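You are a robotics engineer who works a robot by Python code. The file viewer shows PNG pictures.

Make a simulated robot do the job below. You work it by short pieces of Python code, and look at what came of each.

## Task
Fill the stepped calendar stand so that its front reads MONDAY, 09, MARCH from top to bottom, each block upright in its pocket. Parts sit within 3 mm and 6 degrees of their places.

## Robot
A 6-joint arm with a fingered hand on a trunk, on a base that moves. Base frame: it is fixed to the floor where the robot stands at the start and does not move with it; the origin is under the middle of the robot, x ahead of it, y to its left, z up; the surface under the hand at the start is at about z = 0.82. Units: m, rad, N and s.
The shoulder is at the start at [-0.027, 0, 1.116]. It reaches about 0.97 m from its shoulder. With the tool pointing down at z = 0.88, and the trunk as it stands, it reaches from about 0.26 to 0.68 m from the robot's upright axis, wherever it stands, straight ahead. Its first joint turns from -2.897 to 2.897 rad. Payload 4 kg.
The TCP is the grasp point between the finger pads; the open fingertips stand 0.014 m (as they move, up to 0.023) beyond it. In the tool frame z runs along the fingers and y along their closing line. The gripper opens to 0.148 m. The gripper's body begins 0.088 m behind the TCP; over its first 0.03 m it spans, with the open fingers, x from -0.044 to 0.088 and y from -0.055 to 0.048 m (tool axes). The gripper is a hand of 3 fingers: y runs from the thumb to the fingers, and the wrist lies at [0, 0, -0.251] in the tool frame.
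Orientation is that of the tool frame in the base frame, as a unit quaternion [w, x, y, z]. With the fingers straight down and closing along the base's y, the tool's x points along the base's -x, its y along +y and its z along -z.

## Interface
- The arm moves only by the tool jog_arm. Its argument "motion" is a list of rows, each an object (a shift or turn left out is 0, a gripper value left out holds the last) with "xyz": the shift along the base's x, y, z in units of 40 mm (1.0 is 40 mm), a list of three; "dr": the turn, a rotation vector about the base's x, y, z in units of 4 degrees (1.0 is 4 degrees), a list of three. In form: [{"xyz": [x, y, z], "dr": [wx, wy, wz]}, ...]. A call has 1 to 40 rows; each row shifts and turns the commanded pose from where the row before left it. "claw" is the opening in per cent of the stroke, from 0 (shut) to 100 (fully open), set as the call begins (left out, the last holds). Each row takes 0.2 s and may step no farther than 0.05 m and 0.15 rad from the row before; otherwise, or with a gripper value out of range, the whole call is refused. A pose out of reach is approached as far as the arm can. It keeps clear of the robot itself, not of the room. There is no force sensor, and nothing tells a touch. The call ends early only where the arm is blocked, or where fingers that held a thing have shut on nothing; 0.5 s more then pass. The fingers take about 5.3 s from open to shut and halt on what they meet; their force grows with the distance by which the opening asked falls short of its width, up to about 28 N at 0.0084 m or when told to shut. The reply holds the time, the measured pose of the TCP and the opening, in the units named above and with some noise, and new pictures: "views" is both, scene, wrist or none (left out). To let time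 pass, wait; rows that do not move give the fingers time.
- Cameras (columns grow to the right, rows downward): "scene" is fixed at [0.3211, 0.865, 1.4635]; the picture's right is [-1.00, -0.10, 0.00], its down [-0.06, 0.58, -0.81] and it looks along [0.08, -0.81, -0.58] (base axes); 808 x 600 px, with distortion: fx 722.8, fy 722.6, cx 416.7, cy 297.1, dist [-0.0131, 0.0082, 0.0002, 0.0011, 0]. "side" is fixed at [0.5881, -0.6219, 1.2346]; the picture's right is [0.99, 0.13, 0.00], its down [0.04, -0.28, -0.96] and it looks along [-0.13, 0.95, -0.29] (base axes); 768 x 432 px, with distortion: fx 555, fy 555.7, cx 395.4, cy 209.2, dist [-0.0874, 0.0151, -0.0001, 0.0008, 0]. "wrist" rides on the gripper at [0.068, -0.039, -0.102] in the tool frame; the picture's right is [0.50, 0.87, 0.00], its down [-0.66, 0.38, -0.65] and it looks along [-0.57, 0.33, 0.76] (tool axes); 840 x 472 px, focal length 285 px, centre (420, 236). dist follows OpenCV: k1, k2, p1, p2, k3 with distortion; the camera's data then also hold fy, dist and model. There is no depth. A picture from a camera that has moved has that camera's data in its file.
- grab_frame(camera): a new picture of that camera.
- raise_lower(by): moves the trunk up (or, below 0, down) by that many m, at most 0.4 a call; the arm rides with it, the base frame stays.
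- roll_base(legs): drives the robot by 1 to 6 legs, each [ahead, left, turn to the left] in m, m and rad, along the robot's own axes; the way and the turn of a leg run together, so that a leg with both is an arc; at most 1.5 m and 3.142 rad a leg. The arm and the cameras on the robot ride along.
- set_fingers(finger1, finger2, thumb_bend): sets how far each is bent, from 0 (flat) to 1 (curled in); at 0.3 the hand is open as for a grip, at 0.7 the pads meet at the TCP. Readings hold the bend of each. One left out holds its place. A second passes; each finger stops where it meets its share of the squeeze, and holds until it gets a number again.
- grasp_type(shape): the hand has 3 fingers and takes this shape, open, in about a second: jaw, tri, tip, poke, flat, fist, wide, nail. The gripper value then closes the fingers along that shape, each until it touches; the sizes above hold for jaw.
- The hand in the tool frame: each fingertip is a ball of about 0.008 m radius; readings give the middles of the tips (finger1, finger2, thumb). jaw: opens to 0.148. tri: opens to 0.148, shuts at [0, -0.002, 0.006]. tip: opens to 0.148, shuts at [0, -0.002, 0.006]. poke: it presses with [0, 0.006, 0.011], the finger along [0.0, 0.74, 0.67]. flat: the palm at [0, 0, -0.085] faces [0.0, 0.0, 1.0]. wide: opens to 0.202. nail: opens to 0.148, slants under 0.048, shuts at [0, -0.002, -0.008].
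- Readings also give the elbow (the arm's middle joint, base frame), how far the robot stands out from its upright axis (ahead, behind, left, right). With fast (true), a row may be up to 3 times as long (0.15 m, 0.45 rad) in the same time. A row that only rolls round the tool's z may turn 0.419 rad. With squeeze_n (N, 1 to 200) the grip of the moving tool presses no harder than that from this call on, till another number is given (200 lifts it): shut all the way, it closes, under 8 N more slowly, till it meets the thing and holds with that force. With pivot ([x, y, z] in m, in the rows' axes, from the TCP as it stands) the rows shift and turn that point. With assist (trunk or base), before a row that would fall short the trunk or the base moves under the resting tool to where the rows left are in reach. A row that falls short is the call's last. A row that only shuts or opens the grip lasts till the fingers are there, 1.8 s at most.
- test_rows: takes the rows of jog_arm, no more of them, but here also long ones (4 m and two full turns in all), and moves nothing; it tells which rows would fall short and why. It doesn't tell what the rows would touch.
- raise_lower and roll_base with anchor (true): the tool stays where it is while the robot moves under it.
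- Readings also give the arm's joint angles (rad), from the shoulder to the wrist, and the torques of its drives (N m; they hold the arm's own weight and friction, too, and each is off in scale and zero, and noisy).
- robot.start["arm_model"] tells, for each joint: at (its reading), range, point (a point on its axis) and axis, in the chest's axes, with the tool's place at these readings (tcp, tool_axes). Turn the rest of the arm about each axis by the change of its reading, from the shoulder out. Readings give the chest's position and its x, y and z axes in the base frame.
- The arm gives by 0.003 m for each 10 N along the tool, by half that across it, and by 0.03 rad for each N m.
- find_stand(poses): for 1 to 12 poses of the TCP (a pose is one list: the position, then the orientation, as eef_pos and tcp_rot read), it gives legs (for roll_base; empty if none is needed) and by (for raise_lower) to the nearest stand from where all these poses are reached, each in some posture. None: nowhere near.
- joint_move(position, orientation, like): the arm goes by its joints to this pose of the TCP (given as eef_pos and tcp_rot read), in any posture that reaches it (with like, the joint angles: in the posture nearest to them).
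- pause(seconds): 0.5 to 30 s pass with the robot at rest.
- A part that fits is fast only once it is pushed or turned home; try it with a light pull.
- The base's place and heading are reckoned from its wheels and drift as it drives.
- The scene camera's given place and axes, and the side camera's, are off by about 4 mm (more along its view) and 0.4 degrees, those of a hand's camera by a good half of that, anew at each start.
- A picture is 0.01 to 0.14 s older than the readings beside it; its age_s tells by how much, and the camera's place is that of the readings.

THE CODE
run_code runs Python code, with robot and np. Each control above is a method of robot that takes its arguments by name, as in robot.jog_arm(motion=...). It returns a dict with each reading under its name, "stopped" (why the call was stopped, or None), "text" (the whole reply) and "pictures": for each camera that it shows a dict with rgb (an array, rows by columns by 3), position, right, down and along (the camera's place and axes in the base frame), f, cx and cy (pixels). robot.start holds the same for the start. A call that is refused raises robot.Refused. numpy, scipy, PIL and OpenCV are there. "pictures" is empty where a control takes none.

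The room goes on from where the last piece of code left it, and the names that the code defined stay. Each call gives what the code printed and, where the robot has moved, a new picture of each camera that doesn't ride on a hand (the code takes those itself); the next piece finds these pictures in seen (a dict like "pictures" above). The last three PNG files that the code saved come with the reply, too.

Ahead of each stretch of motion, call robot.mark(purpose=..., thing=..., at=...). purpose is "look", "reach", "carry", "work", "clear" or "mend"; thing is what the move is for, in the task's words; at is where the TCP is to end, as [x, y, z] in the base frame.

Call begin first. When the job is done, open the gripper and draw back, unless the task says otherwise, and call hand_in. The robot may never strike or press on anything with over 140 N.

Request:
begin()

```text
The code runs in /workdir/runs/start0.
clock: 0.0
eef_pos: [0.339, 0.0669, 1.1564]
tcp_rot: [0.0, 0.0, 1.0, 0.0]
width: 0.1478
shape: jaw
bend: [0.3, 0.3, 0.3]
fingertips: [[0.0708, 0.0403, 0.0054], [-0.0703, 0.0409, 0.0063], [0.0002, -0.0824, 0.0057]]
joint angles: [-0.206, -0.148, 0.0, 1.934, -0.031, 1.218, -1.356]
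joint torques: [-0.14, -8.79, 0.16, -6.0, 0.03, -0.03, 0.07]
elbow: [0.0075, -0.0042, 1.4922]
trunk travel left (down, up): [-0.267, 0.05]
robot x, y, heading: [0.0013, 0.0024, 0.003]
stands out: [0.422, 0.284, 0.346, 0.26]
chest position: [-0.0572, 0.0001, 1.1199]
chest axes: [[0.9901, 0.0, -0.1407], [0.0, 1.0, 0.0], [0.1407, 0.0, 0.9901]]
at 0 s; pictures: scene, side
```

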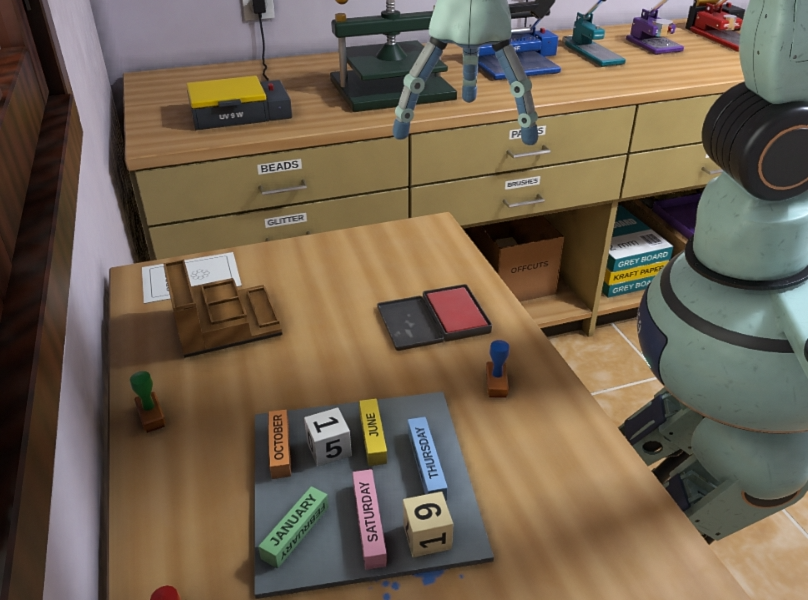

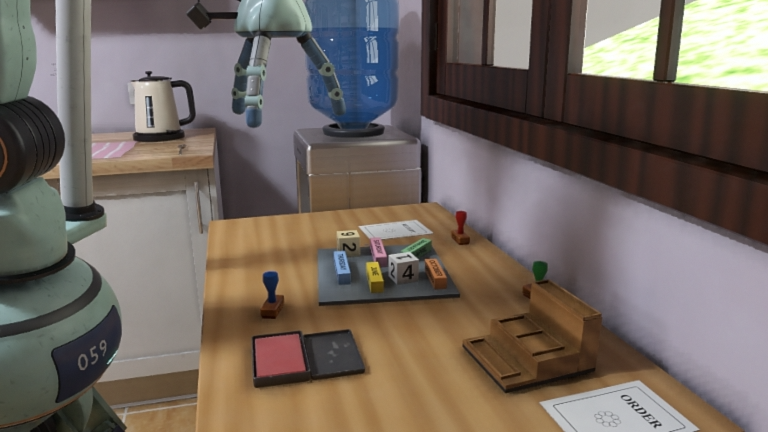

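```python
import numpy as np, cv2
from PIL import Image
print({k:v for k,v in robot.start.items() if k not in('pictures','text')})
P={c:robot.grab_frame(camera=c) for c in ['scene','side','wrist']}
for c in P:
    print(c,{k:v for k,v in P[c]['pictures'][c].items() if k!='rgb'})
def crop(img,box,s,name):
    x0,y0,x1,y1=box
    im=cv2.resize(img[y0:y1,x0:x1],None,fx=s,fy=s,interpolation=cv2.INTER_CUBIC)
    Image.fromarray(im).save(name)
sc=P['scene']['pictures']['scene']; sd=P['side']['pictures']['side']; wr=P['wrist']['pictures']['wrist']
crop(sc['rgb'],(240,380,510,600),4,'a.png')
crop(sd['rgb'],(300,210,480,320),6,'b.png')
crop(wr['rgb'],(0,0,840,472),1.5,'c.png')
```

```text
{'stopped': None, 'clock': 0.0, 'eef_pos': [0.339, 0.0669, 1.1564], 'tcp_rot': [0.0, 0.0, 1.0, 0.0], 'width': 0.1478, 'shape': 'jaw', 'bend': [0.3, 0.3, 0.3], 'fingertips': [[0.0708, 0.0403, 0.0054], [-0.0703, 0.0409, 0.0063], [0.0002, -0.0824, 0.0057]], 'joint angles': [-0.206, -0.148, 0.0, 1.934, -0.031, 1.218, -1.356], 'joint torques': [-0.14, -8.79, 0.16, -6.0, 0.03, -0.03, 0.07], 'elbow': [0.0075, -0.0042, 1.4922], 'trunk travel left (down, up)': [-0.267, 0.05], 'robot x, y, heading': [0.0013, 0.0024, 0.003], 'stands out': [0.422, 0.284, 0.346, 0.26], 'chest position': [-0.0572, 0.0001, 1.1199], 'chest axes': [[0.9901, 0.0, -0.1407], [0.0, 1.0, 0.0], [0.1407, 0.0, 0.9901]], 'arm_model': {'at': [-0.20612, -0.14765, 0.0, 1.93348, -0.03072, 1.21754, -1.35612], 'range': [[-2.86234, 2.86234], [-1.46608, 2.05949], [0.0, 0.0], [0.03491, 2.56563], [-2.86234, 2.86234], [-2.00713, 2.00713], [-3.00197, 3.00197]], 'point': [[0.03, 0.0, -0.1675], [0.03, 0.0, 0.0], [0.0138, -0.0034, 0.1111], [0.0129, -0.0036, 0.3759], [0.1266, 0.0202, 0.3895], [0.3513, 0.0672, 0.3393], [0.3612, 0.0672, 0.27]], 'axis': [[0.0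, 0.0, -1.0], [-0.2046, 0.9788, 0.0], [0.0, 0.0, 0.0], [-0.2046, 0.9788, 0.0], [0.9563, 0.1999, -0.2134], [-0.2109, 0.977, -0.0301], [0.1409, -0.0001, -0.99]], 'slides': [False, False, False, False, False, False, False], 'tcp': [0.3866, 0.0671, 0.0911], 'tool_axes': [[-0.99, -0.0001, -0.1409], [-0.0001, 1.0, -0.0001], [0.1409, -0.0001, -0.99]]}}
scene {'position': array([0.3211, 0.865 , 1.4635]), 'right': array([-0.9953, -0.0966,  0.    ]), 'down': array([-0.0564,  0.5813, -0.8118]), 'along': array([ 0.0784, -0.808 , -0.584 ]), 'f': 722.8, 'cx': 416.7, 'cy': 297.1, 'fy': 722.6, 'dist': array([-0.0131,  0.0082,  0.0002,  0.0011,  0.    ]), 'model': 'radial', 'age_s': 0.119}
side {'position': array([ 0.5881, -0.6219,  1.2346]), 'right': array([0.9911, 0.1329, 0.    ]), 'down': array([ 0.0382, -0.2847, -0.9579]), 'along': array([-0.1273,  0.9494, -0.2872]), 'f': 555.0, 'cx': 395.4, 'cy': 209.2, 'fy': 555.7, 'dist': array([-0.0874,  0.0151, -0.0001,  0.0008,  0.    ]), 'model': 'radial', 'age_s': 0.112}
wrist {'position': array([0.2707, 0.0294, 1.2564]), 'right': array([-5.002e-01,  8.660e-01, -7.000e-04]), 'down': array([0.655 , 0.3788, 0.6539]), 'along': array([ 0.5665,  0.3266, -0.7566]), 'f': 285.1, 'cx': 420.0, 'cy': 236.0, 'age_s': 0.125}
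at 0 s; pictures: a.png, b.png, c.png
```

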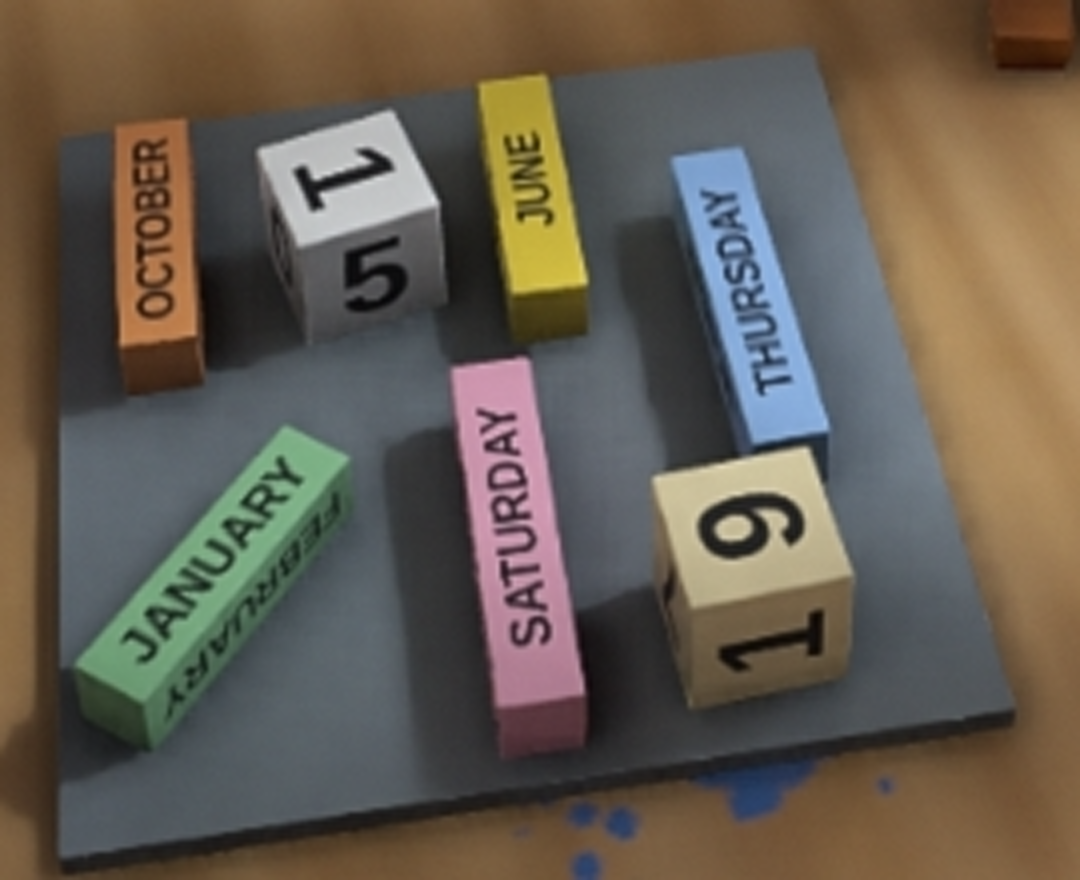

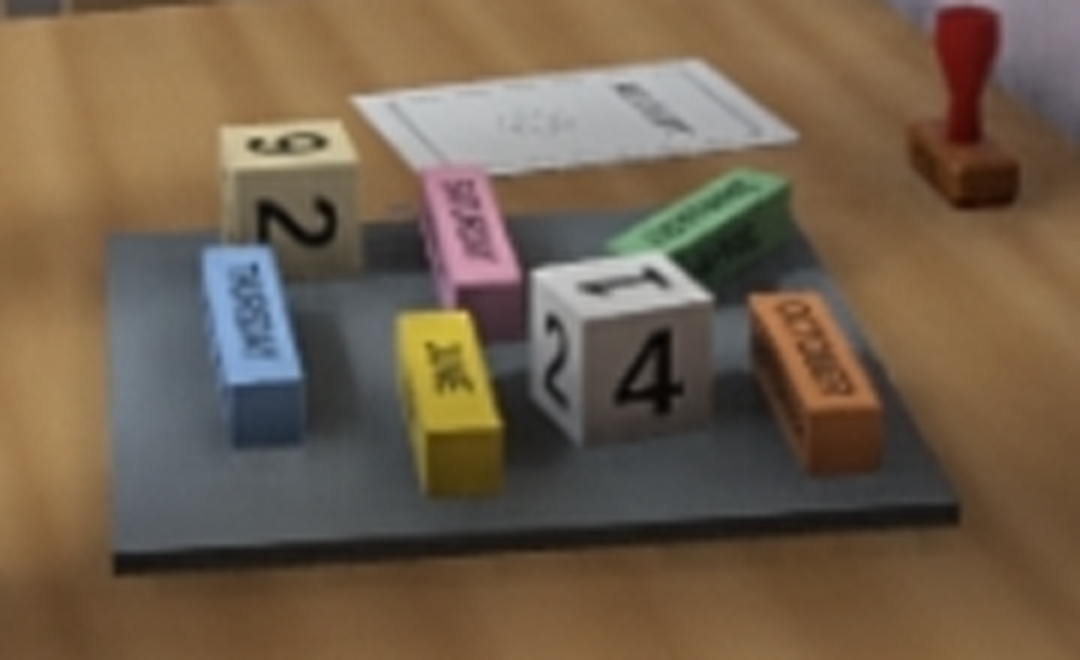

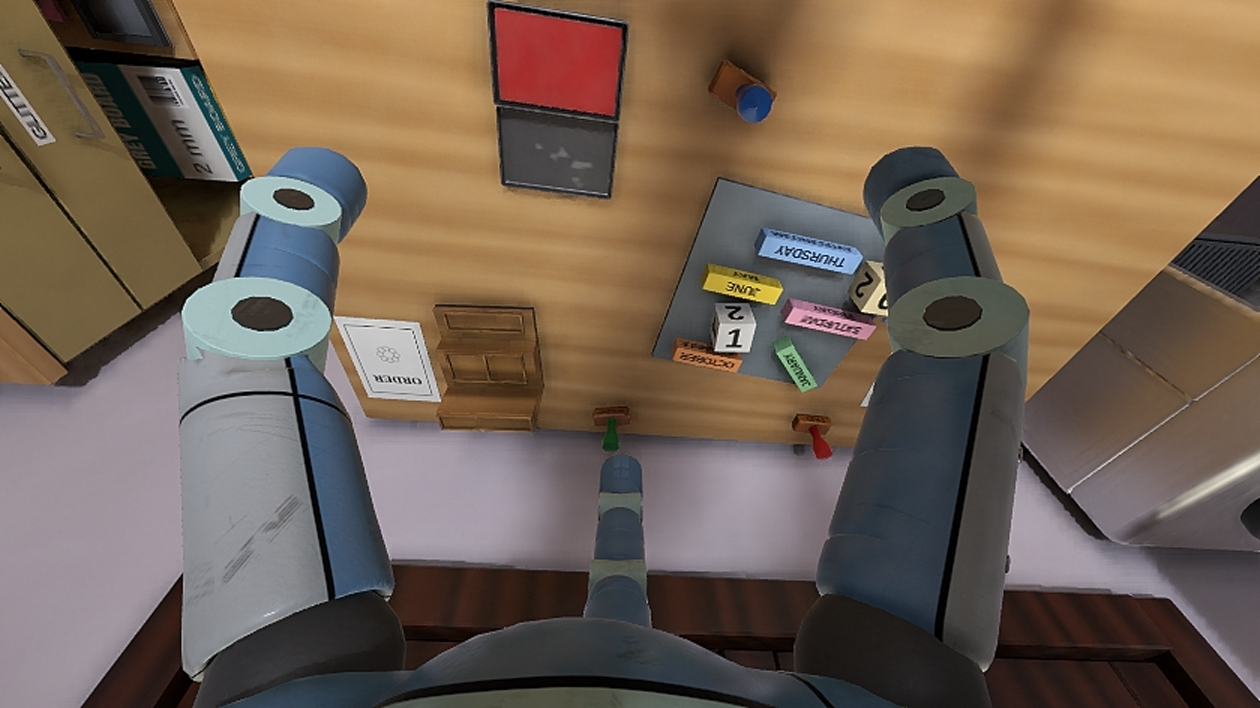

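```python
def grab(c,n=1):
    ims=[];d=None
    for i in range(n):
        r=robot.grab_frame(camera=c); d=dict(r['pictures'][c]); ims.append(d['rgb'].astype(float))
    d['rgb']=np.clip(np.mean(ims,0)+.5,0,255).astype(np.uint8); d['reading']={k:v for k,v in r.items() if k not in('pictures','text')}
    return d
sc=grab('scene',6); sd=grab('side',6); wr=grab('wrist',6)
sc0,sd0,wr0=sc,sd,wr
print(wr['reading'])
def crop(img,box,s,name,grid=None,gamma=1):
    x0,y0,x1,y1=box
    im=cv2.resize(img[y0:y1,x0:x1],None,fx=s,fy=s,interpolation=cv2.INTER_CUBIC)
    if gamma!=1: im=(255*(im/255.)**gamma).astype(np.uint8)
    if name: Image.fromarray(im).save(name)
    return im
crop(sc['rgb'],(150,245,300,370),8,'a.png',gamma=.7)
crop(sd['rgb'],(450,270,615,400),8,'b.png',gamma=.7)
crop(wr['rgb'],(430,130,610,275),7,'c.png')
```

```text
{'stopped': None, 'taken': ''}
at 0 s; pictures: a.png, b.png, c.png
```

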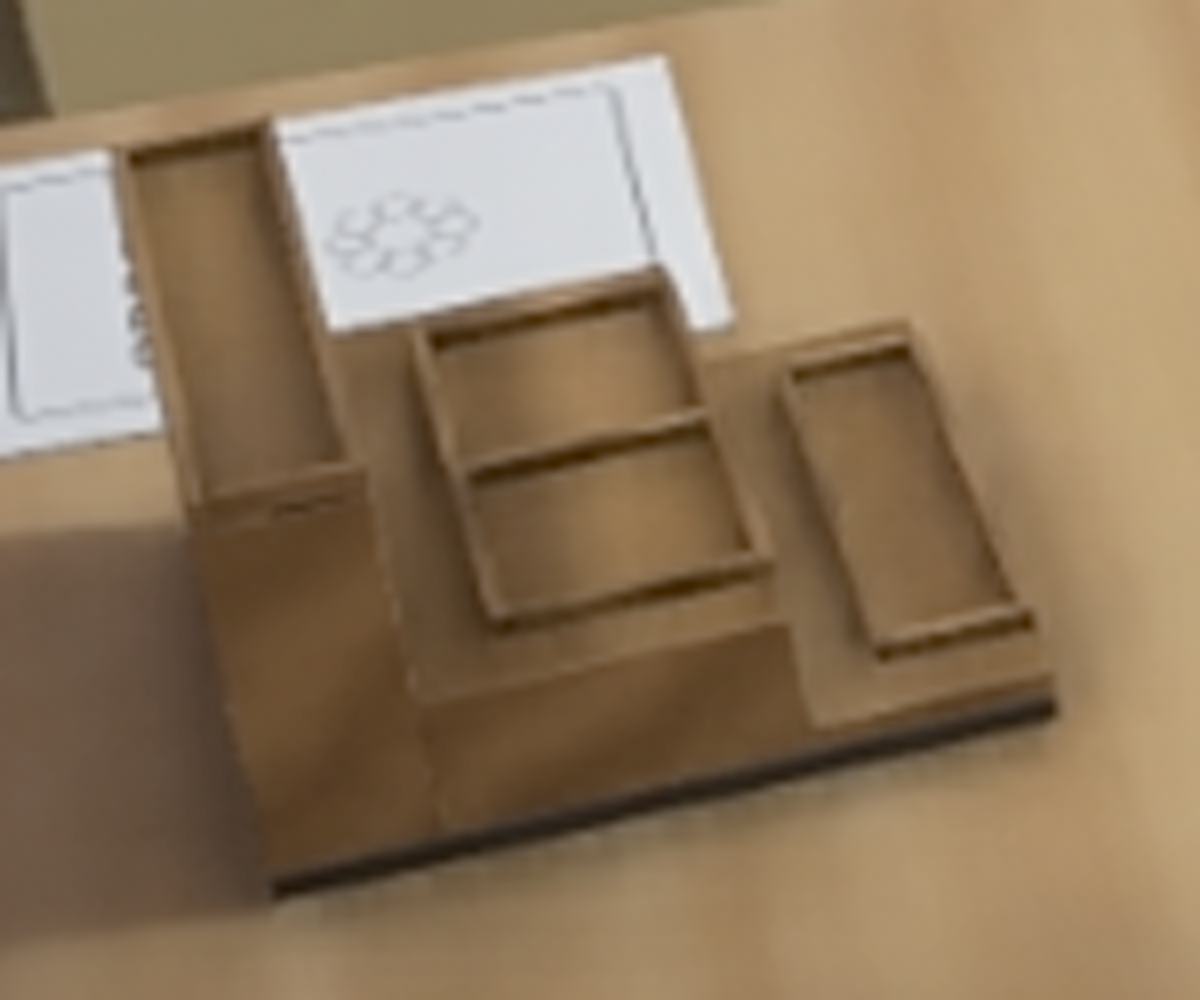

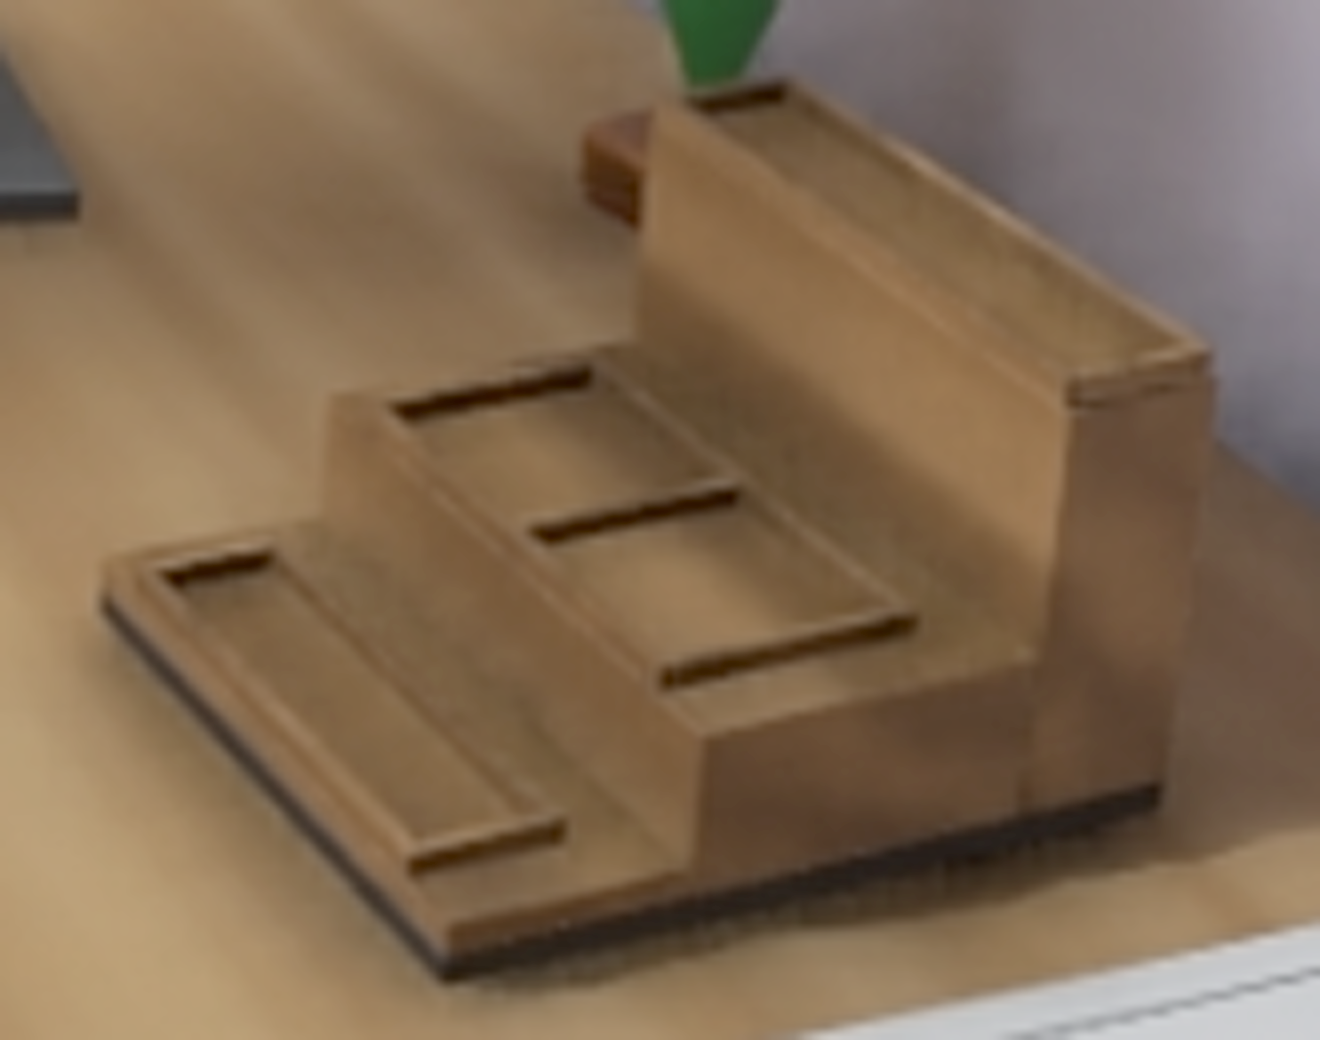

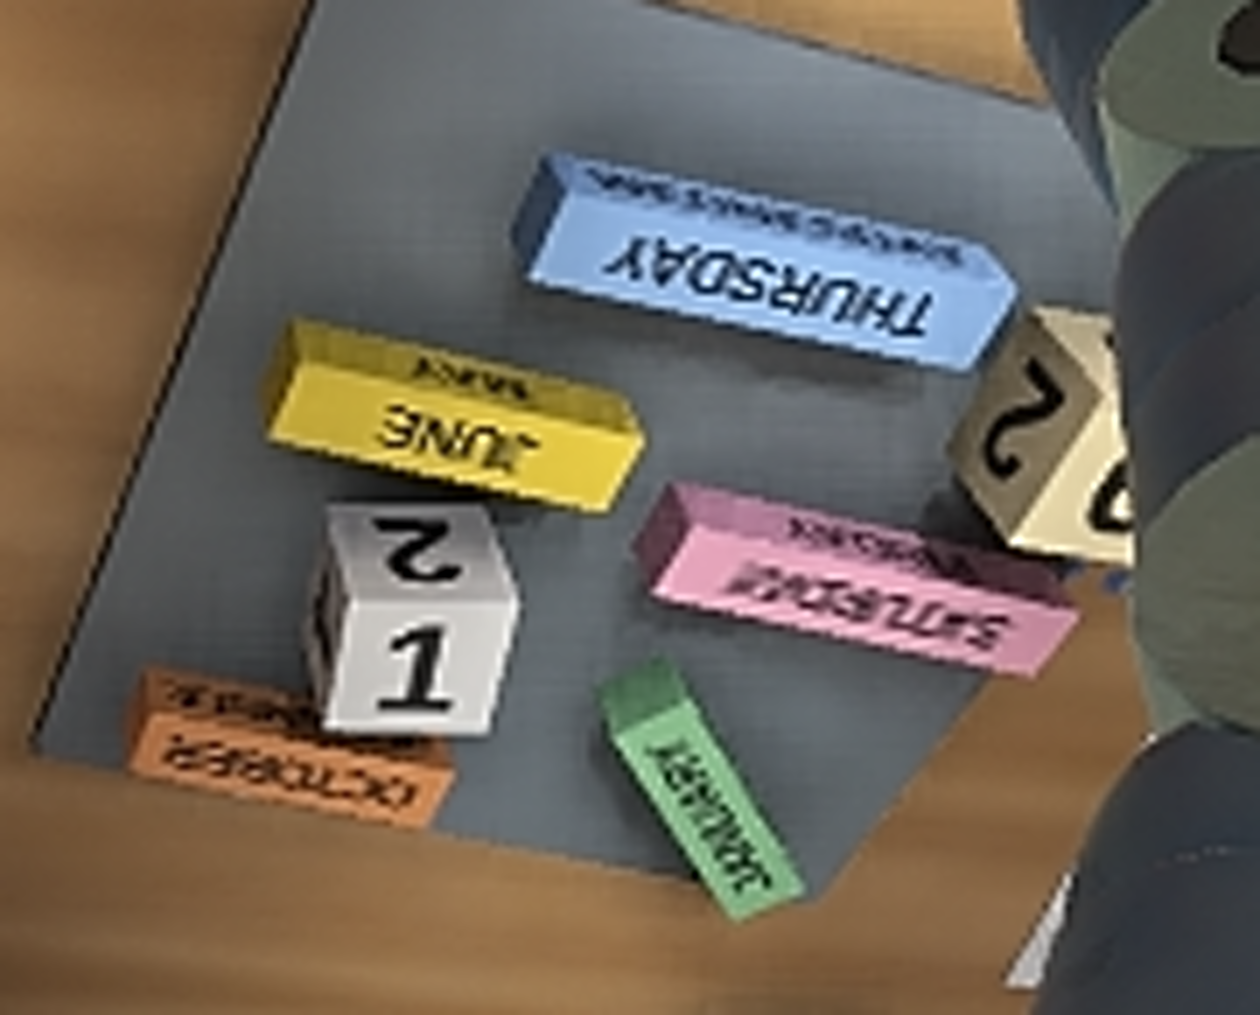

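```python
from scipy.spatial.transform import Rotation as Rot
from scipy.optimize import least_squares
np.set_printoptions(precision=4,suppress=True,linewidth=150)
def camR(c):
    M=np.array([c['right'],c['down'],c['along']],float)
    U,_,V=np.linalg.svd(M); return U@V
def Kd(c):
    return np.array([[c['f'],0,c['cx']],[0,c.get('fy',c['f']),c['cy']],[0,0,1.]]), np.array(c.get('dist',np.zeros(5)),float)
def proj(c,X):
    X=np.atleast_2d(np.array(X,float)); Y=(X-np.array(c['position']))@camR(c).T
    K,d=Kd(c); x=Y[:,0]/Y[:,2]; y=Y[:,1]/Y[:,2]; r2=x*x+y*y
    k=1+d[0]*r2+d[1]*r2**2+d[4]*r2**3
    xd=x*k+2*d[2]*x*y+d[3]*(r2+2*x*x); yd=y*k+d[2]*(r2+2*y*y)+2*d[3]*x*y
    return np.c_[K[0,0]*xd+K[0,2],K[1,1]*yd+K[1,2]]
def ray(c,uv):
    K,d=Kd(c); p=cv2.undistortPoints(np.array(uv,float).reshape(1,1,2),K,d).ravel()
    v=camR(c).T@np.array([p[0],p[1],1]); return np.array(c['position'],float),v/np.linalg.norm(v)
def onz(c,uv,z):
    o,v=ray(c,uv); return o+v*(z-o[2])/v[2]
def tri(*obs):
    A=np.zeros((3,3));b=np.zeros(3);rs=[ray(c,uv) for c,uv in obs]
    for o,v in rs:
        M=np.eye(3)-np.outer(v,v);A+=M;b+=M@o
    X=np.linalg.solve(A,b)
    return X,[round(float(np.linalg.norm(np.cross(X-o,v))),4) for o,v in rs]
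def un(p,x0,y0,s): return ((p[0]+.5)/s-.5+x0,(p[1]+.5)/s-.5+y0)
A=lambda p:un(p,150,245,8); B=lambda p:un(p,450,270,8)
pts={'top +y back':((188,508),(790,75)),'top +y front':((365,465),(660,102)),'top -y back':((115,150),(1212,348)),'top -y front':((272,120),(1068,380)),
'mid +y back':((493,620),(603,355)),'mid +y front':((772,555),(372,400)),'mid -y back':((412,322),(918,610)),'mid -y front':((662,266),(660,668)),
'low +y back':((873,645),(280,545)),'low +y front':((1033,608),(143,565)),'low -y back':((780,362),(567,818)),'low -y front':((915,333),(408,856)),
'base +y front':((1057,715),(102,612)),'step2 +y front':((788,622),(330,392)),}
for k,(a,b) in pts.items(): print(k,*tri((sc,A(a)),(sd,B(b))))
A2=lambda p:un(p,240,380,4); B2=lambda p:un(p,300,210,6)
pts2={'blue -y -x':((742,147),(222,383)),'blue -y +x':((671,156),(301,377)),'blue +y -x':((829,431),(201,247)),'blue +y +x':((750,444),(268,245)),
'white -x-y':((392,110),(577,320)),'white +x-y':((256,149),(713,297)),'white -x+y':((440,203),(529,269)),'white +x+y':((297,250),(660,250)),
'cream -x-y':((810,446),(222,168)),'cream +x-y':((652,476),(360,160)),'cream -x+y':((854,574),(220,126)),'cream +x+y':((689,608),(343,120)),
'green a':((288,425),(607,243)),'green c':((76,664),(792,179)),'green d':((146,705),(745,168)),
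'tray -x-y':((812,48),(114,555)),'tray +x-y':((60,137),(959,505)),'tray -x+y':((1014,708),(106,234))}
for k,(a,b) in pts2.items(): print(k,*tri((sc,A2(a)),(sd,B2(b))))
crop(sc['rgb'],(295,400,365,475),14,'a.png',gamma=.6)
crop(sd['rgb'],(395,232,440,266),24,'b.png',gamma=.6)
crop(sc['rgb'],(390,410,465,565),7,'c.png',gamma=.6)
```

```text
top +y back [0.7105 0.1456 0.9043] [0.001, 0.001]
top +y front [0.6857 0.1312 0.9041] [0.0008, 0.0008]
top -y back [0.7641 0.0424 0.904 ] [0.0018, 0.0018]
top -y front [0.7394 0.03   0.9036] [0.0013, 0.0013]
mid +y back [0.677  0.1156 0.8607] [0.0011, 0.0011]
mid +y front [0.6347 0.0933 0.8608] [0.0012, 0.0012]
mid -y back [0.7205 0.0307 0.861 ] [0.0009, 0.0009]
mid -y front [0.6786 0.0093 0.861 ] [0.0006, 0.0006]
low +y back [0.6209 0.0856 0.8356] [0.0001, 0.0001]
low +y front [0.596  0.0734 0.8366] [0.0008, 0.0008]
low -y back [0.6635 0.0024 0.8361] [0.0013, 0.0013]
low -y front [ 0.6393 -0.0096  0.8356] [0.0002, 0.0002]
base +y front [0.59   0.0838 0.8209] [0.0, 0.0]
step2 +y front [0.6285 0.1054 0.8557] [0.0006, 0.0006]
blue -y -x [0.3686 0.2534 0.8483] [0.0018, 0.0018]
blue -y +x [0.3899 0.2599 0.8488] [0.001, 0.001]
blue +y -x [0.3366 0.3575 0.8495] [0.0015, 0.0015]
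blue +y +x [0.3573 0.3636 0.849 ] [0.0015, 0.0015]
white -x-y [0.4705 0.2684 0.8679] [0.0011, 0.0011]
white +x-y [0.5071 0.2888 0.8688] [0.0001, 0.0001]
white -x+y [0.4506 0.3043 0.8687] [0.0006, 0.0006]
white +x+y [0.4874 0.3255 0.8686] [0.0001, 0.0001]
cream -x-y [0.3399 0.3788 0.8691] [0.0023, 0.0023]
cream +x-y [0.381  0.3928 0.8691] [0.0003, 0.0003]
cream -x+y [0.3281 0.418  0.8699] [0.0006, 0.0006]
cream +x+y [0.3676 0.4315 0.8693] [0.0004, 0.0004]
green a [0.473  0.3727 0.8534] [0.0079, 0.0079]
green c [0.5188 0.448  0.8493] [0.0005, 0.0005]
green d [0.5004 0.4574 0.8488] [0.0021, 0.0021]
tray -x-y [0.3528 0.1847 0.8253] [0.001, 0.001]
tray +x-y [0.5819 0.2478 0.8256] [0.0003, 0.0003]
tray -x+y [0.2859 0.422  0.8271] [0.0011, 0.0011]
at 0 s; pictures: a.png, b.png, c.png
```

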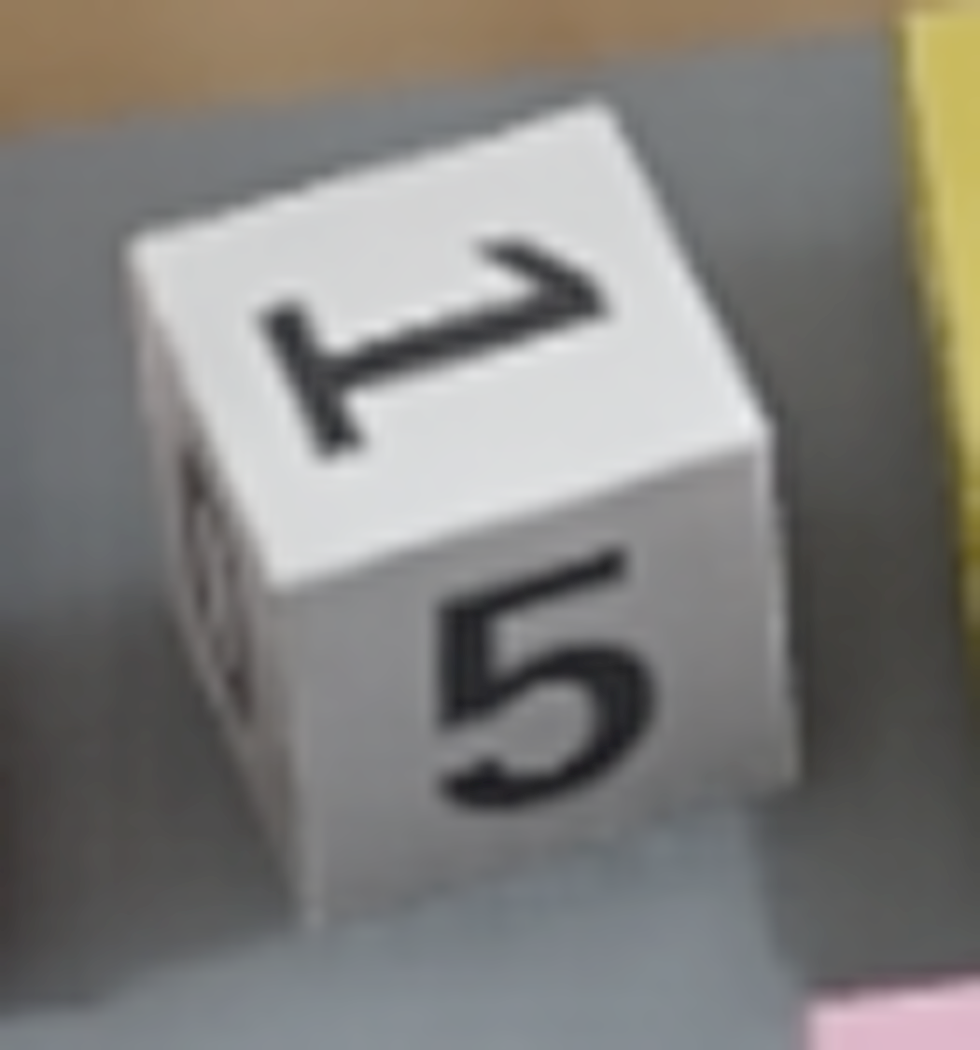

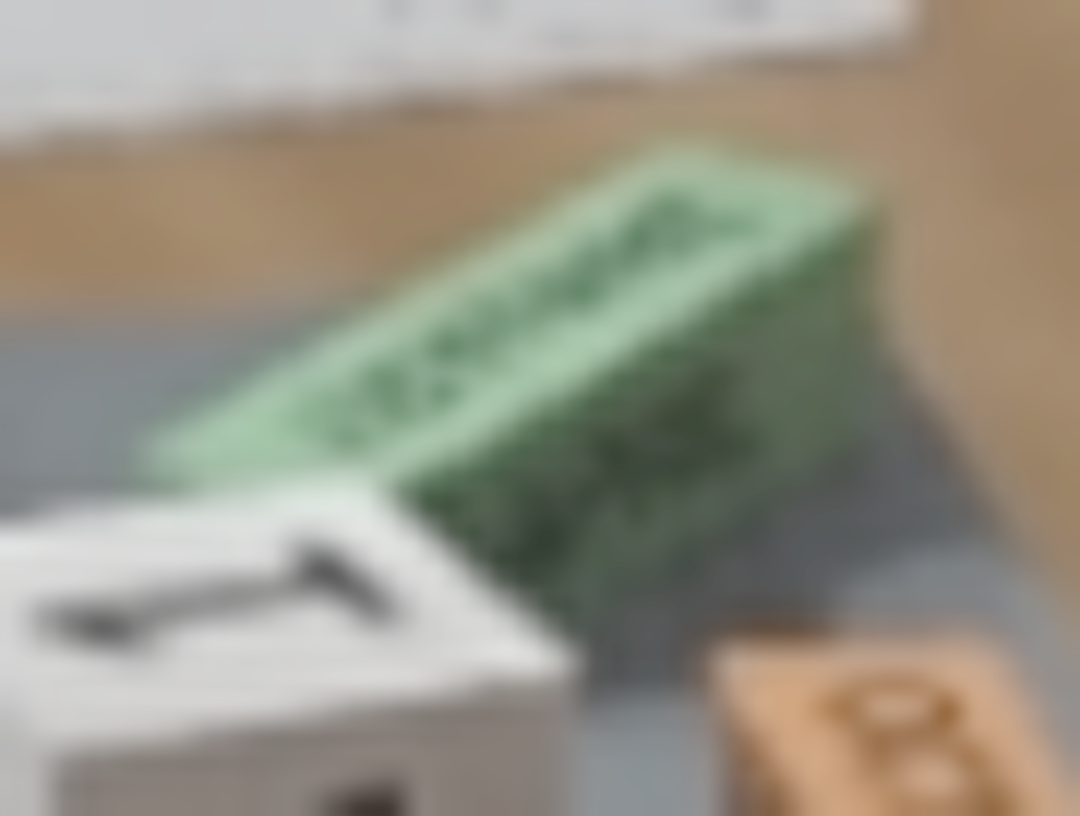

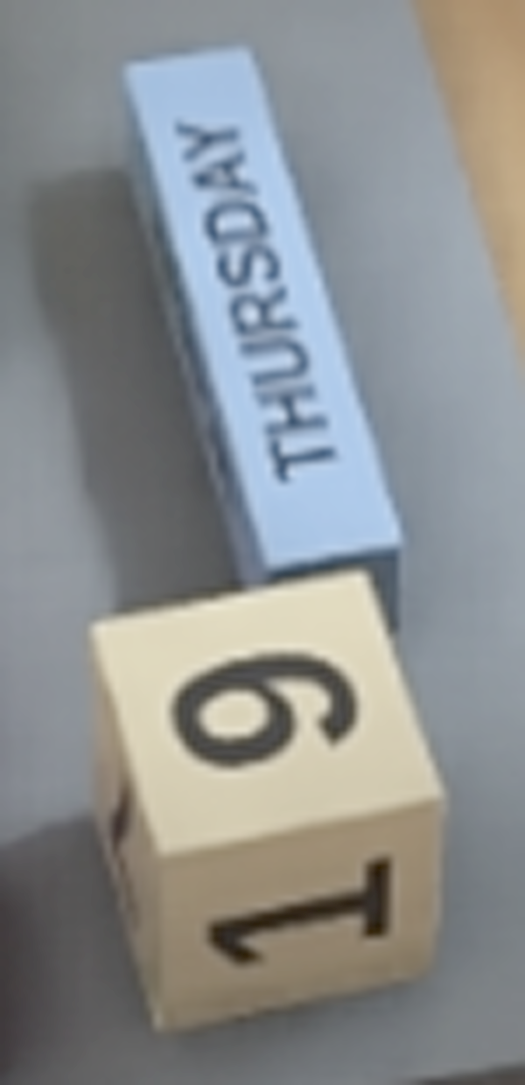

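```python
def Rz(a): return Rot.from_euler('z',a).as_matrix()
def Rx(a): return Rot.from_euler('x',a).as_matrix()
def Ry(a): return Rot.from_euler('y',a).as_matrix()
rad=np.radians; deg=np.degrees
import itertools
SG=np.array(list(itertools.product([-1,1],repeat=3)))
EDG=[(i,j) for i in range(8) for j in range(i+1,8) if np.abs(SG[i]-SG[j]).sum()==2]
def corners(b): return b['c']+(SG*b['s']/2)@b['R'].T
ZT=0.8265
A3=lambda p:un(p,295,400,14); A4=lambda p:un(p,390,410,7)
def fitbox(obs,size,x0):
    def mk(p): return dict(c=np.array([p[0],p[1],ZT+size[2]/2]),R=Rz(p[2]),s=np.array(size))
    def f(p):
        b=mk(p); return np.concatenate([proj(c,b['c']+b['R']@(np.array(s)*b['s']/2))[0]-np.array(uv) for c,s,uv in obs])
    r=least_squares(f,x0); print(r.x[:2],deg(r.x[2]),np.round(r.fun,1)); return mk(r.x)
white=fitbox([(sc,(-1,-1,1),A3((603,98))),(sc,(1,-1,1),A3((124,243))),(sc,(-1,1,1),A3((773,430))),(sc,(1,1,1),A3((277,592))),(sc,(1,1,-1),A3((312,930))),(sc,(-1,1,-1),A3((797,775)))],(.042,.042,.042),[.48,.3,.5])
cream=fitbox([(sc,(-1,-1,1),A4((367,570))),(sc,(1,-1,1),A4((90,623))),(sc,(-1,1,1),A4((445,797))),(sc,(1,1,1),A4((159,856))),(sc,(1,1,-1),A4((158,1033))),(sc,(-1,1,-1),A4((436,975)))],(.042,.042,.042),[.35,.4,.3])
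blue=fitbox([(sc,(-1,-1,1),A4((249,46))),(sc,(1,-1,1),A4((125,64))),(sc,(-1,1,1),A4((402,543))),(sc,(1,1,1),A4((265,569)))],(.022,.11,.022),[.36,.3,.3])
green=fitbox([(sc,(1,-1,1),A2((288,425))),(sc,(-1,-1,1),A2((351,457))),(sc,(1,1,1),A2((76,664))),(sc,(-1,1,1),A2((142,703))),(sc,(-1,1,-1),A2((150,752)))],(.022,.088,.022),[.49,.4,-.5])
yellow=fitbox([(sc,(1,-1,1),A2((478,83))),(sc,(-1,-1,1),A2((548,73))),(sc,(1,1,1),A2((510,293))),(sc,(-1,1,1),A2((587,282)))],(.022,.088,.022),[.43,.25,.2])
pink=fitbox([(sc,(1,-1,1),A2((450,367))),(sc,(-1,-1,1),A2((528,357))),(sc,(1,1,1),A2((496,708))),(sc,(-1,1,1),A2((585,695)))],(.022,.11,.022),[.43,.4,.2])
orange=fitbox([(sc,(1,-1,1),A2((115,125))),(sc,(-1,-1,1),A2((186,119))),(sc,(1,1,1),A2((117,346))),(sc,(-1,1,1),A2((196,335)))],(.022,.088,.022),[.53,.3,.2])
def face(c,b,ax,sg,up=None,res=6000,gamma=.6):
    n=b['R'][:,ax]*sg
    if up is None: up=2 if ax!=2 else 0
    u=b['R'][:,up]; r=np.cross(u,n); o=[i for i in range(3) if i not in(ax,up)][0]
    W,H=int(b['s'][o]*res*1.2),int(b['s'][up]*res*1.3)
    xx,yy=np.meshgrid((np.arange(W)-W/2)/res,-(np.arange(H)-H/2)/res)
    X=b['c']+n*b['s'][ax]/2+xx.reshape(-1,1)*r+yy.reshape(-1,1)*u
    uv=proj(c,X).reshape(H,W,2).astype(np.float32)
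    im=cv2.remap(c['rgb'],uv[...,0],uv[...,1],cv2.INTER_CUBIC)
    return (255*(im/255.)**gamma).astype(np.uint8)
def mosaic(ims,name,ncol=3):
    H=max(i.shape[0] for i in ims);W=max(i.shape[1] for i in ims);nr=-(-len(ims)//ncol)
    M=np.zeros((nr*(H+4),ncol*(W+4),3),np.uint8)
    for k,i in enumerate(ims): r,c=divmod(k,ncol); M[r*(H+4):r*(H+4)+i.shape[0],c*(W+4):c*(W+4)+i.shape[1]]=i
    Image.fromarray(M).save(name)
mosaic([face(sc,white,0,1),face(sc,cream,0,1),face(sd,white,0,-1),face(sd,cream,0,-1),face(sc,cream,2,1),face(sc,white,2,1)],'a.png')
mosaic([face(sc,blue,0,1),face(sd,blue,0,-1),face(wr,blue,0,-1),face(sd,green,0,1),face(sc,green,0,-1),face(sc,green,2,1),face(wr,yellow,0,-1),face(wr,pink,0,-1),face(sd,orange,0,-1),face(wr,orange,0,-1)],'b.png',2)
```

```text
[0.4797 0.2957] 29.586388715751525 [ 0.  -0.6 -0.5 -0.5  0.1 -0.2 -0.3 -0.5  0.3  1.   0.4  0.7]
[0.3551 0.4046] 19.32465240508409 [ 0.1 -0.8 -0.2 -0.5  0.3 -0.1 -0.4  0.1 -0.1  0.7  0.4  0.4]
[0.3644 0.3085] 17.358219036776713 [ 0.1 -0.7 -0.3 -0.5  0.4  0.6 -0.2  0.3]
[0.4911 0.4124] -24.904800678615867 [ 0.  -1.1  0.9 -0.7 -1.1  0.  -0.2  0.2  0.4  1.3]
[0.431  0.2728] 15.341815781287977 [-0.3 -1.   0.1 -0.6  0.   0.6  0.2  0.8]
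[0.4175 0.3944] 15.658227033545016 [-0.3 -0.7  0.1 -0.9  0.   0.7  0.2  0.5]
[0.5361 0.3024] 15.548097791930305 [-0.4 -0.3  0.3 -1.  -0.2  0.5  0.3  0.6]
at 0 s; pictures: a.png, b.png
```

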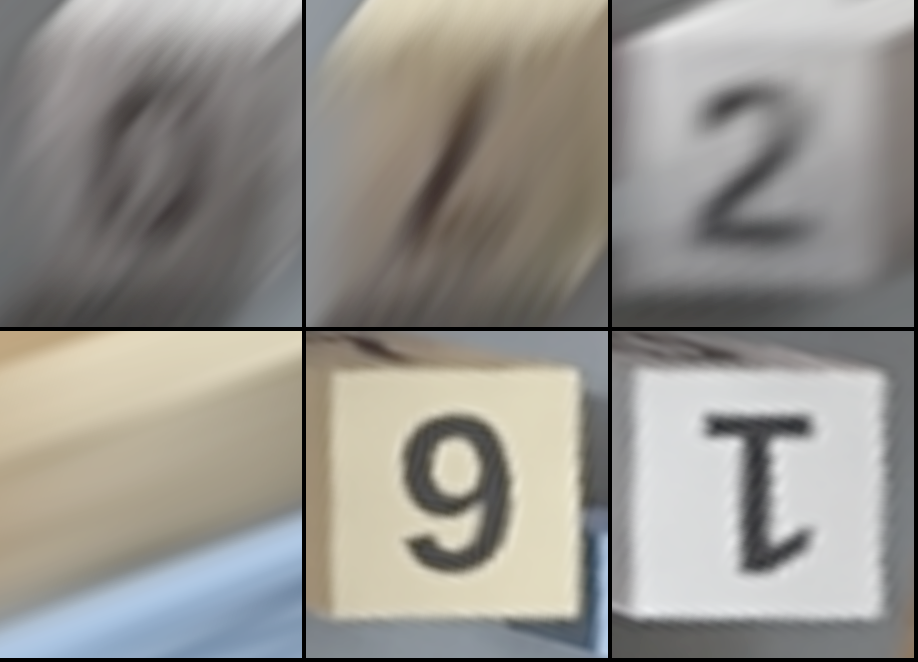

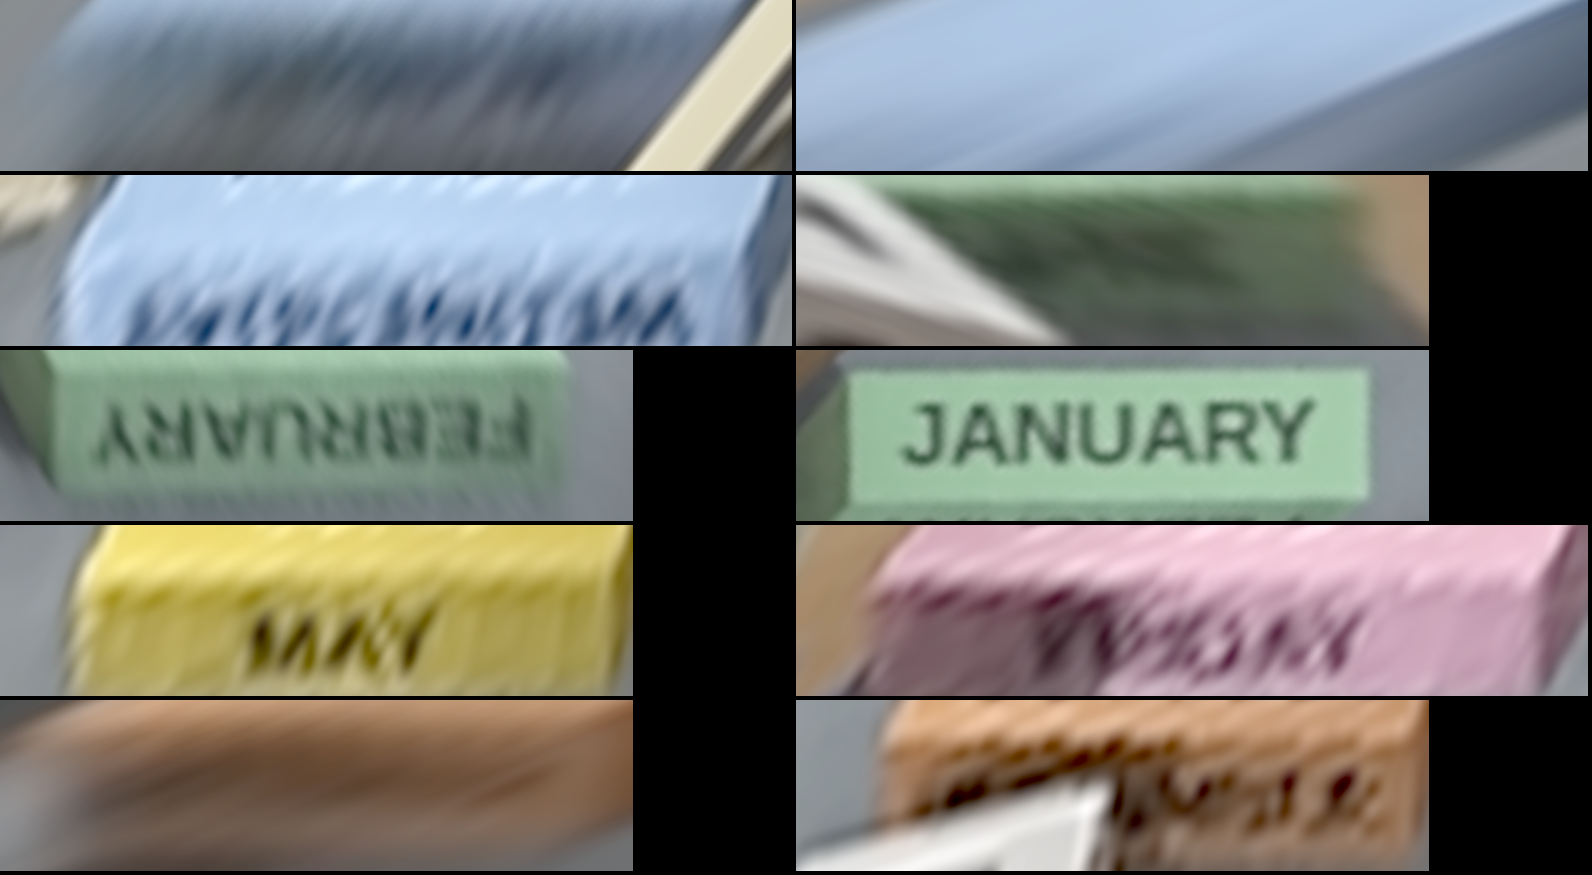

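```python
AM=robot.start['arm_model']; QA=np.array(AM['at']); QR=np.array(AM['range']); JP=np.array(AM['point']); JA=np.array(AM['axis']); IDX=[0,1,3,4,5,6]
last=dict(robot.start)
def chest(r=None):
    r=r or last; return np.array(r['chest position']),np.array(r['chest axes']).T
def fk(q,r=None,full=False):
    R=np.eye(3);t=np.zeros(3);pts=[]
    for i in IDX:
        pts.append(R@JP[i]+t)
        Ri=Rot.from_rotvec(JA[i]/np.linalg.norm(JA[i])*(q[i]-QA[i])).as_matrix()
        t=t+R@(JP[i]-Ri@JP[i]);R=R@Ri
    cp,cR=chest(r)
    p=cp+cR@(R@np.array(AM['tcp'])+t); Rt=cR@R@np.array(AM['tool_axes']).T
    if full: return p,Rt,np.array([cp+cR@x for x in pts])
    return p,Rt
def ik(p,R,q0,r=None):
    def mk(x): q=np.zeros(7);q[IDX]=x;return q
    def f(x):
        pp,RR=fk(mk(x),r); return np.r_[pp-p,0.2*Rot.from_matrix(RR@R.T).as_rotvec()]
    s=least_squares(f,np.clip(np.array(q0)[IDX],QR[IDX,0]+1e-3,QR[IDX,1]-1e-3),bounds=(QR[IDX,0],QR[IDX,1]))
    return mk(s.x),np.linalg.norm(s.fun)
def q2R(q): return Rot.from_quat([q[1],q[2],q[3],q[0]]).as_matrix()
def R2q(R): q=Rot.from_matrix(R).as_quat(); return [float(q[3]),float(q[0]),float(q[1]),float(q[2])]
print(fk(QA,full=True))
D0=np.diag([1.,-1,-1])   # tool down, tool x along +x
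ys=rad(27.3)
poses={'cream pick':([0.355,0.385,0.855],Rz(rad(19.3))@Ry(rad(35))@D0),'cream place':([0.698,0.025,0.885],Rz(ys)@Ry(rad(-55))@D0),
'white pick':([0.5,0.305,0.865],Rz(rad(29.6))@Ry(rad(12))@Rz(rad(90))@D0),'white place':([0.65,0.075,0.895],Rz(ys+np.pi)@Ry(rad(12))@Rz(rad(90))@D0),
'blue pick':([0.37,0.31,0.85],Rz(rad(107))@D0),'blue place':([0.72,0.085,0.95],Rz(ys-rad(90))@D0),
'green pick':([0.49,0.41,0.85],Rz(rad(65))@D0),'green place':([0.63,0.038,0.875],Rz(ys)@Ry(rad(-78))@Rz(rad(-90))@D0)}
for k,(p,R) in poses.items():
    sol=[]
    for q4 in(-2,0,2):
      for q5 in(-.7,1):
        for q6 in(-2,2):
            q0=QA.copy();q0[4]=q4;q0[5]=q5;q0[6]=q6;q,e=ik(np.array(p),R,q0)
            if e<1e-3 and not any(np.abs(q-s).max()<.05 for s in sol): sol.append(q)
    print(k,[list(np.round(s,2).tolist()) for s in sol])
r=robot.find_stand(poses=[list(p)+R2q(R) for p,R in poses.values()]);print(r['text'])
for uv in [(449,211),(600,400),(760,598)]: print('table edge',onz(sc,uv,0.82))
print('body',tri((sc,(640,320)),(sd,(121,325))))
print('stamps',tri((sc,(499,345)),(sd,(270,274))),tri((sc,(140,376)),(sd,(540,264))))
crop(sc['rgb'],(380,0,560,155),6,'a.png'); crop(sd['rgb'],(170,0,360,135),6,'b.png')
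```

```text
(array([0.3384, 0.0672, 1.1557]), array([[-1.    , -0.0001,  0.0002],
       [-0.0001,  1.    , -0.0001],
       [-0.0002, -0.0001, -1.    ]]), array([[-0.0511,  0.0001,  0.9498],
       [-0.0275,  0.0001,  1.1157],
       [ 0.0085, -0.0035,  1.4903],
       [ 0.1229,  0.0203,  1.4877],
       [ 0.3384,  0.0673,  1.4064],
       [ 0.3384,  0.0673,  1.3364]]))
cream pick [[-0.69, 1.1, 0.0, 0.94, 0.12, 1.58, 1.91]]
cream place [[0.13, 0.82, 0.0, 1.61, -1.06, -0.57, 2.2], [0.13, 0.82, 0.0, 1.61, 2.08, 0.57, -0.94]]
white pick [[-0.53, 0.95, 0.0, 1.05, -0.07, 1.23, 0.05]]
white place [[-0.08, 0.81, 0.0, 1.22, 0.1, 0.78, 2.68]]
blue pick [[-0.66, 0.63, 0.0, 1.81, -0.16, 0.6, 0.49]]
blue place []
green pick [[-0.67, 0.98, 0.0, 1.06, -0.1, 1.0, 1.16]]
green place [[0.16, 0.94, 0.0, 1.89, 2.47, 1.23, 0.13]]
legs: [[0.075, 0.075, 0.0]]
by: 0.0
table edge [ 0.3748 -0.2993  0.82  ]
table edge [0.1536 0.1755 0.82  ]
table edge [0.0291 0.4388 0.82  ]
body (array([0.0886, 0.0336, 0.8428]), [0.0026, 0.0026])
stamps (array([0.2845, 0.1547, 0.8839]), [0.0016, 0.0016]) (array([0.713 , 0.2554, 0.8837]), [0.0002, 0.0002])
at 0 s; pictures: scene, side, a.png, b.png
```

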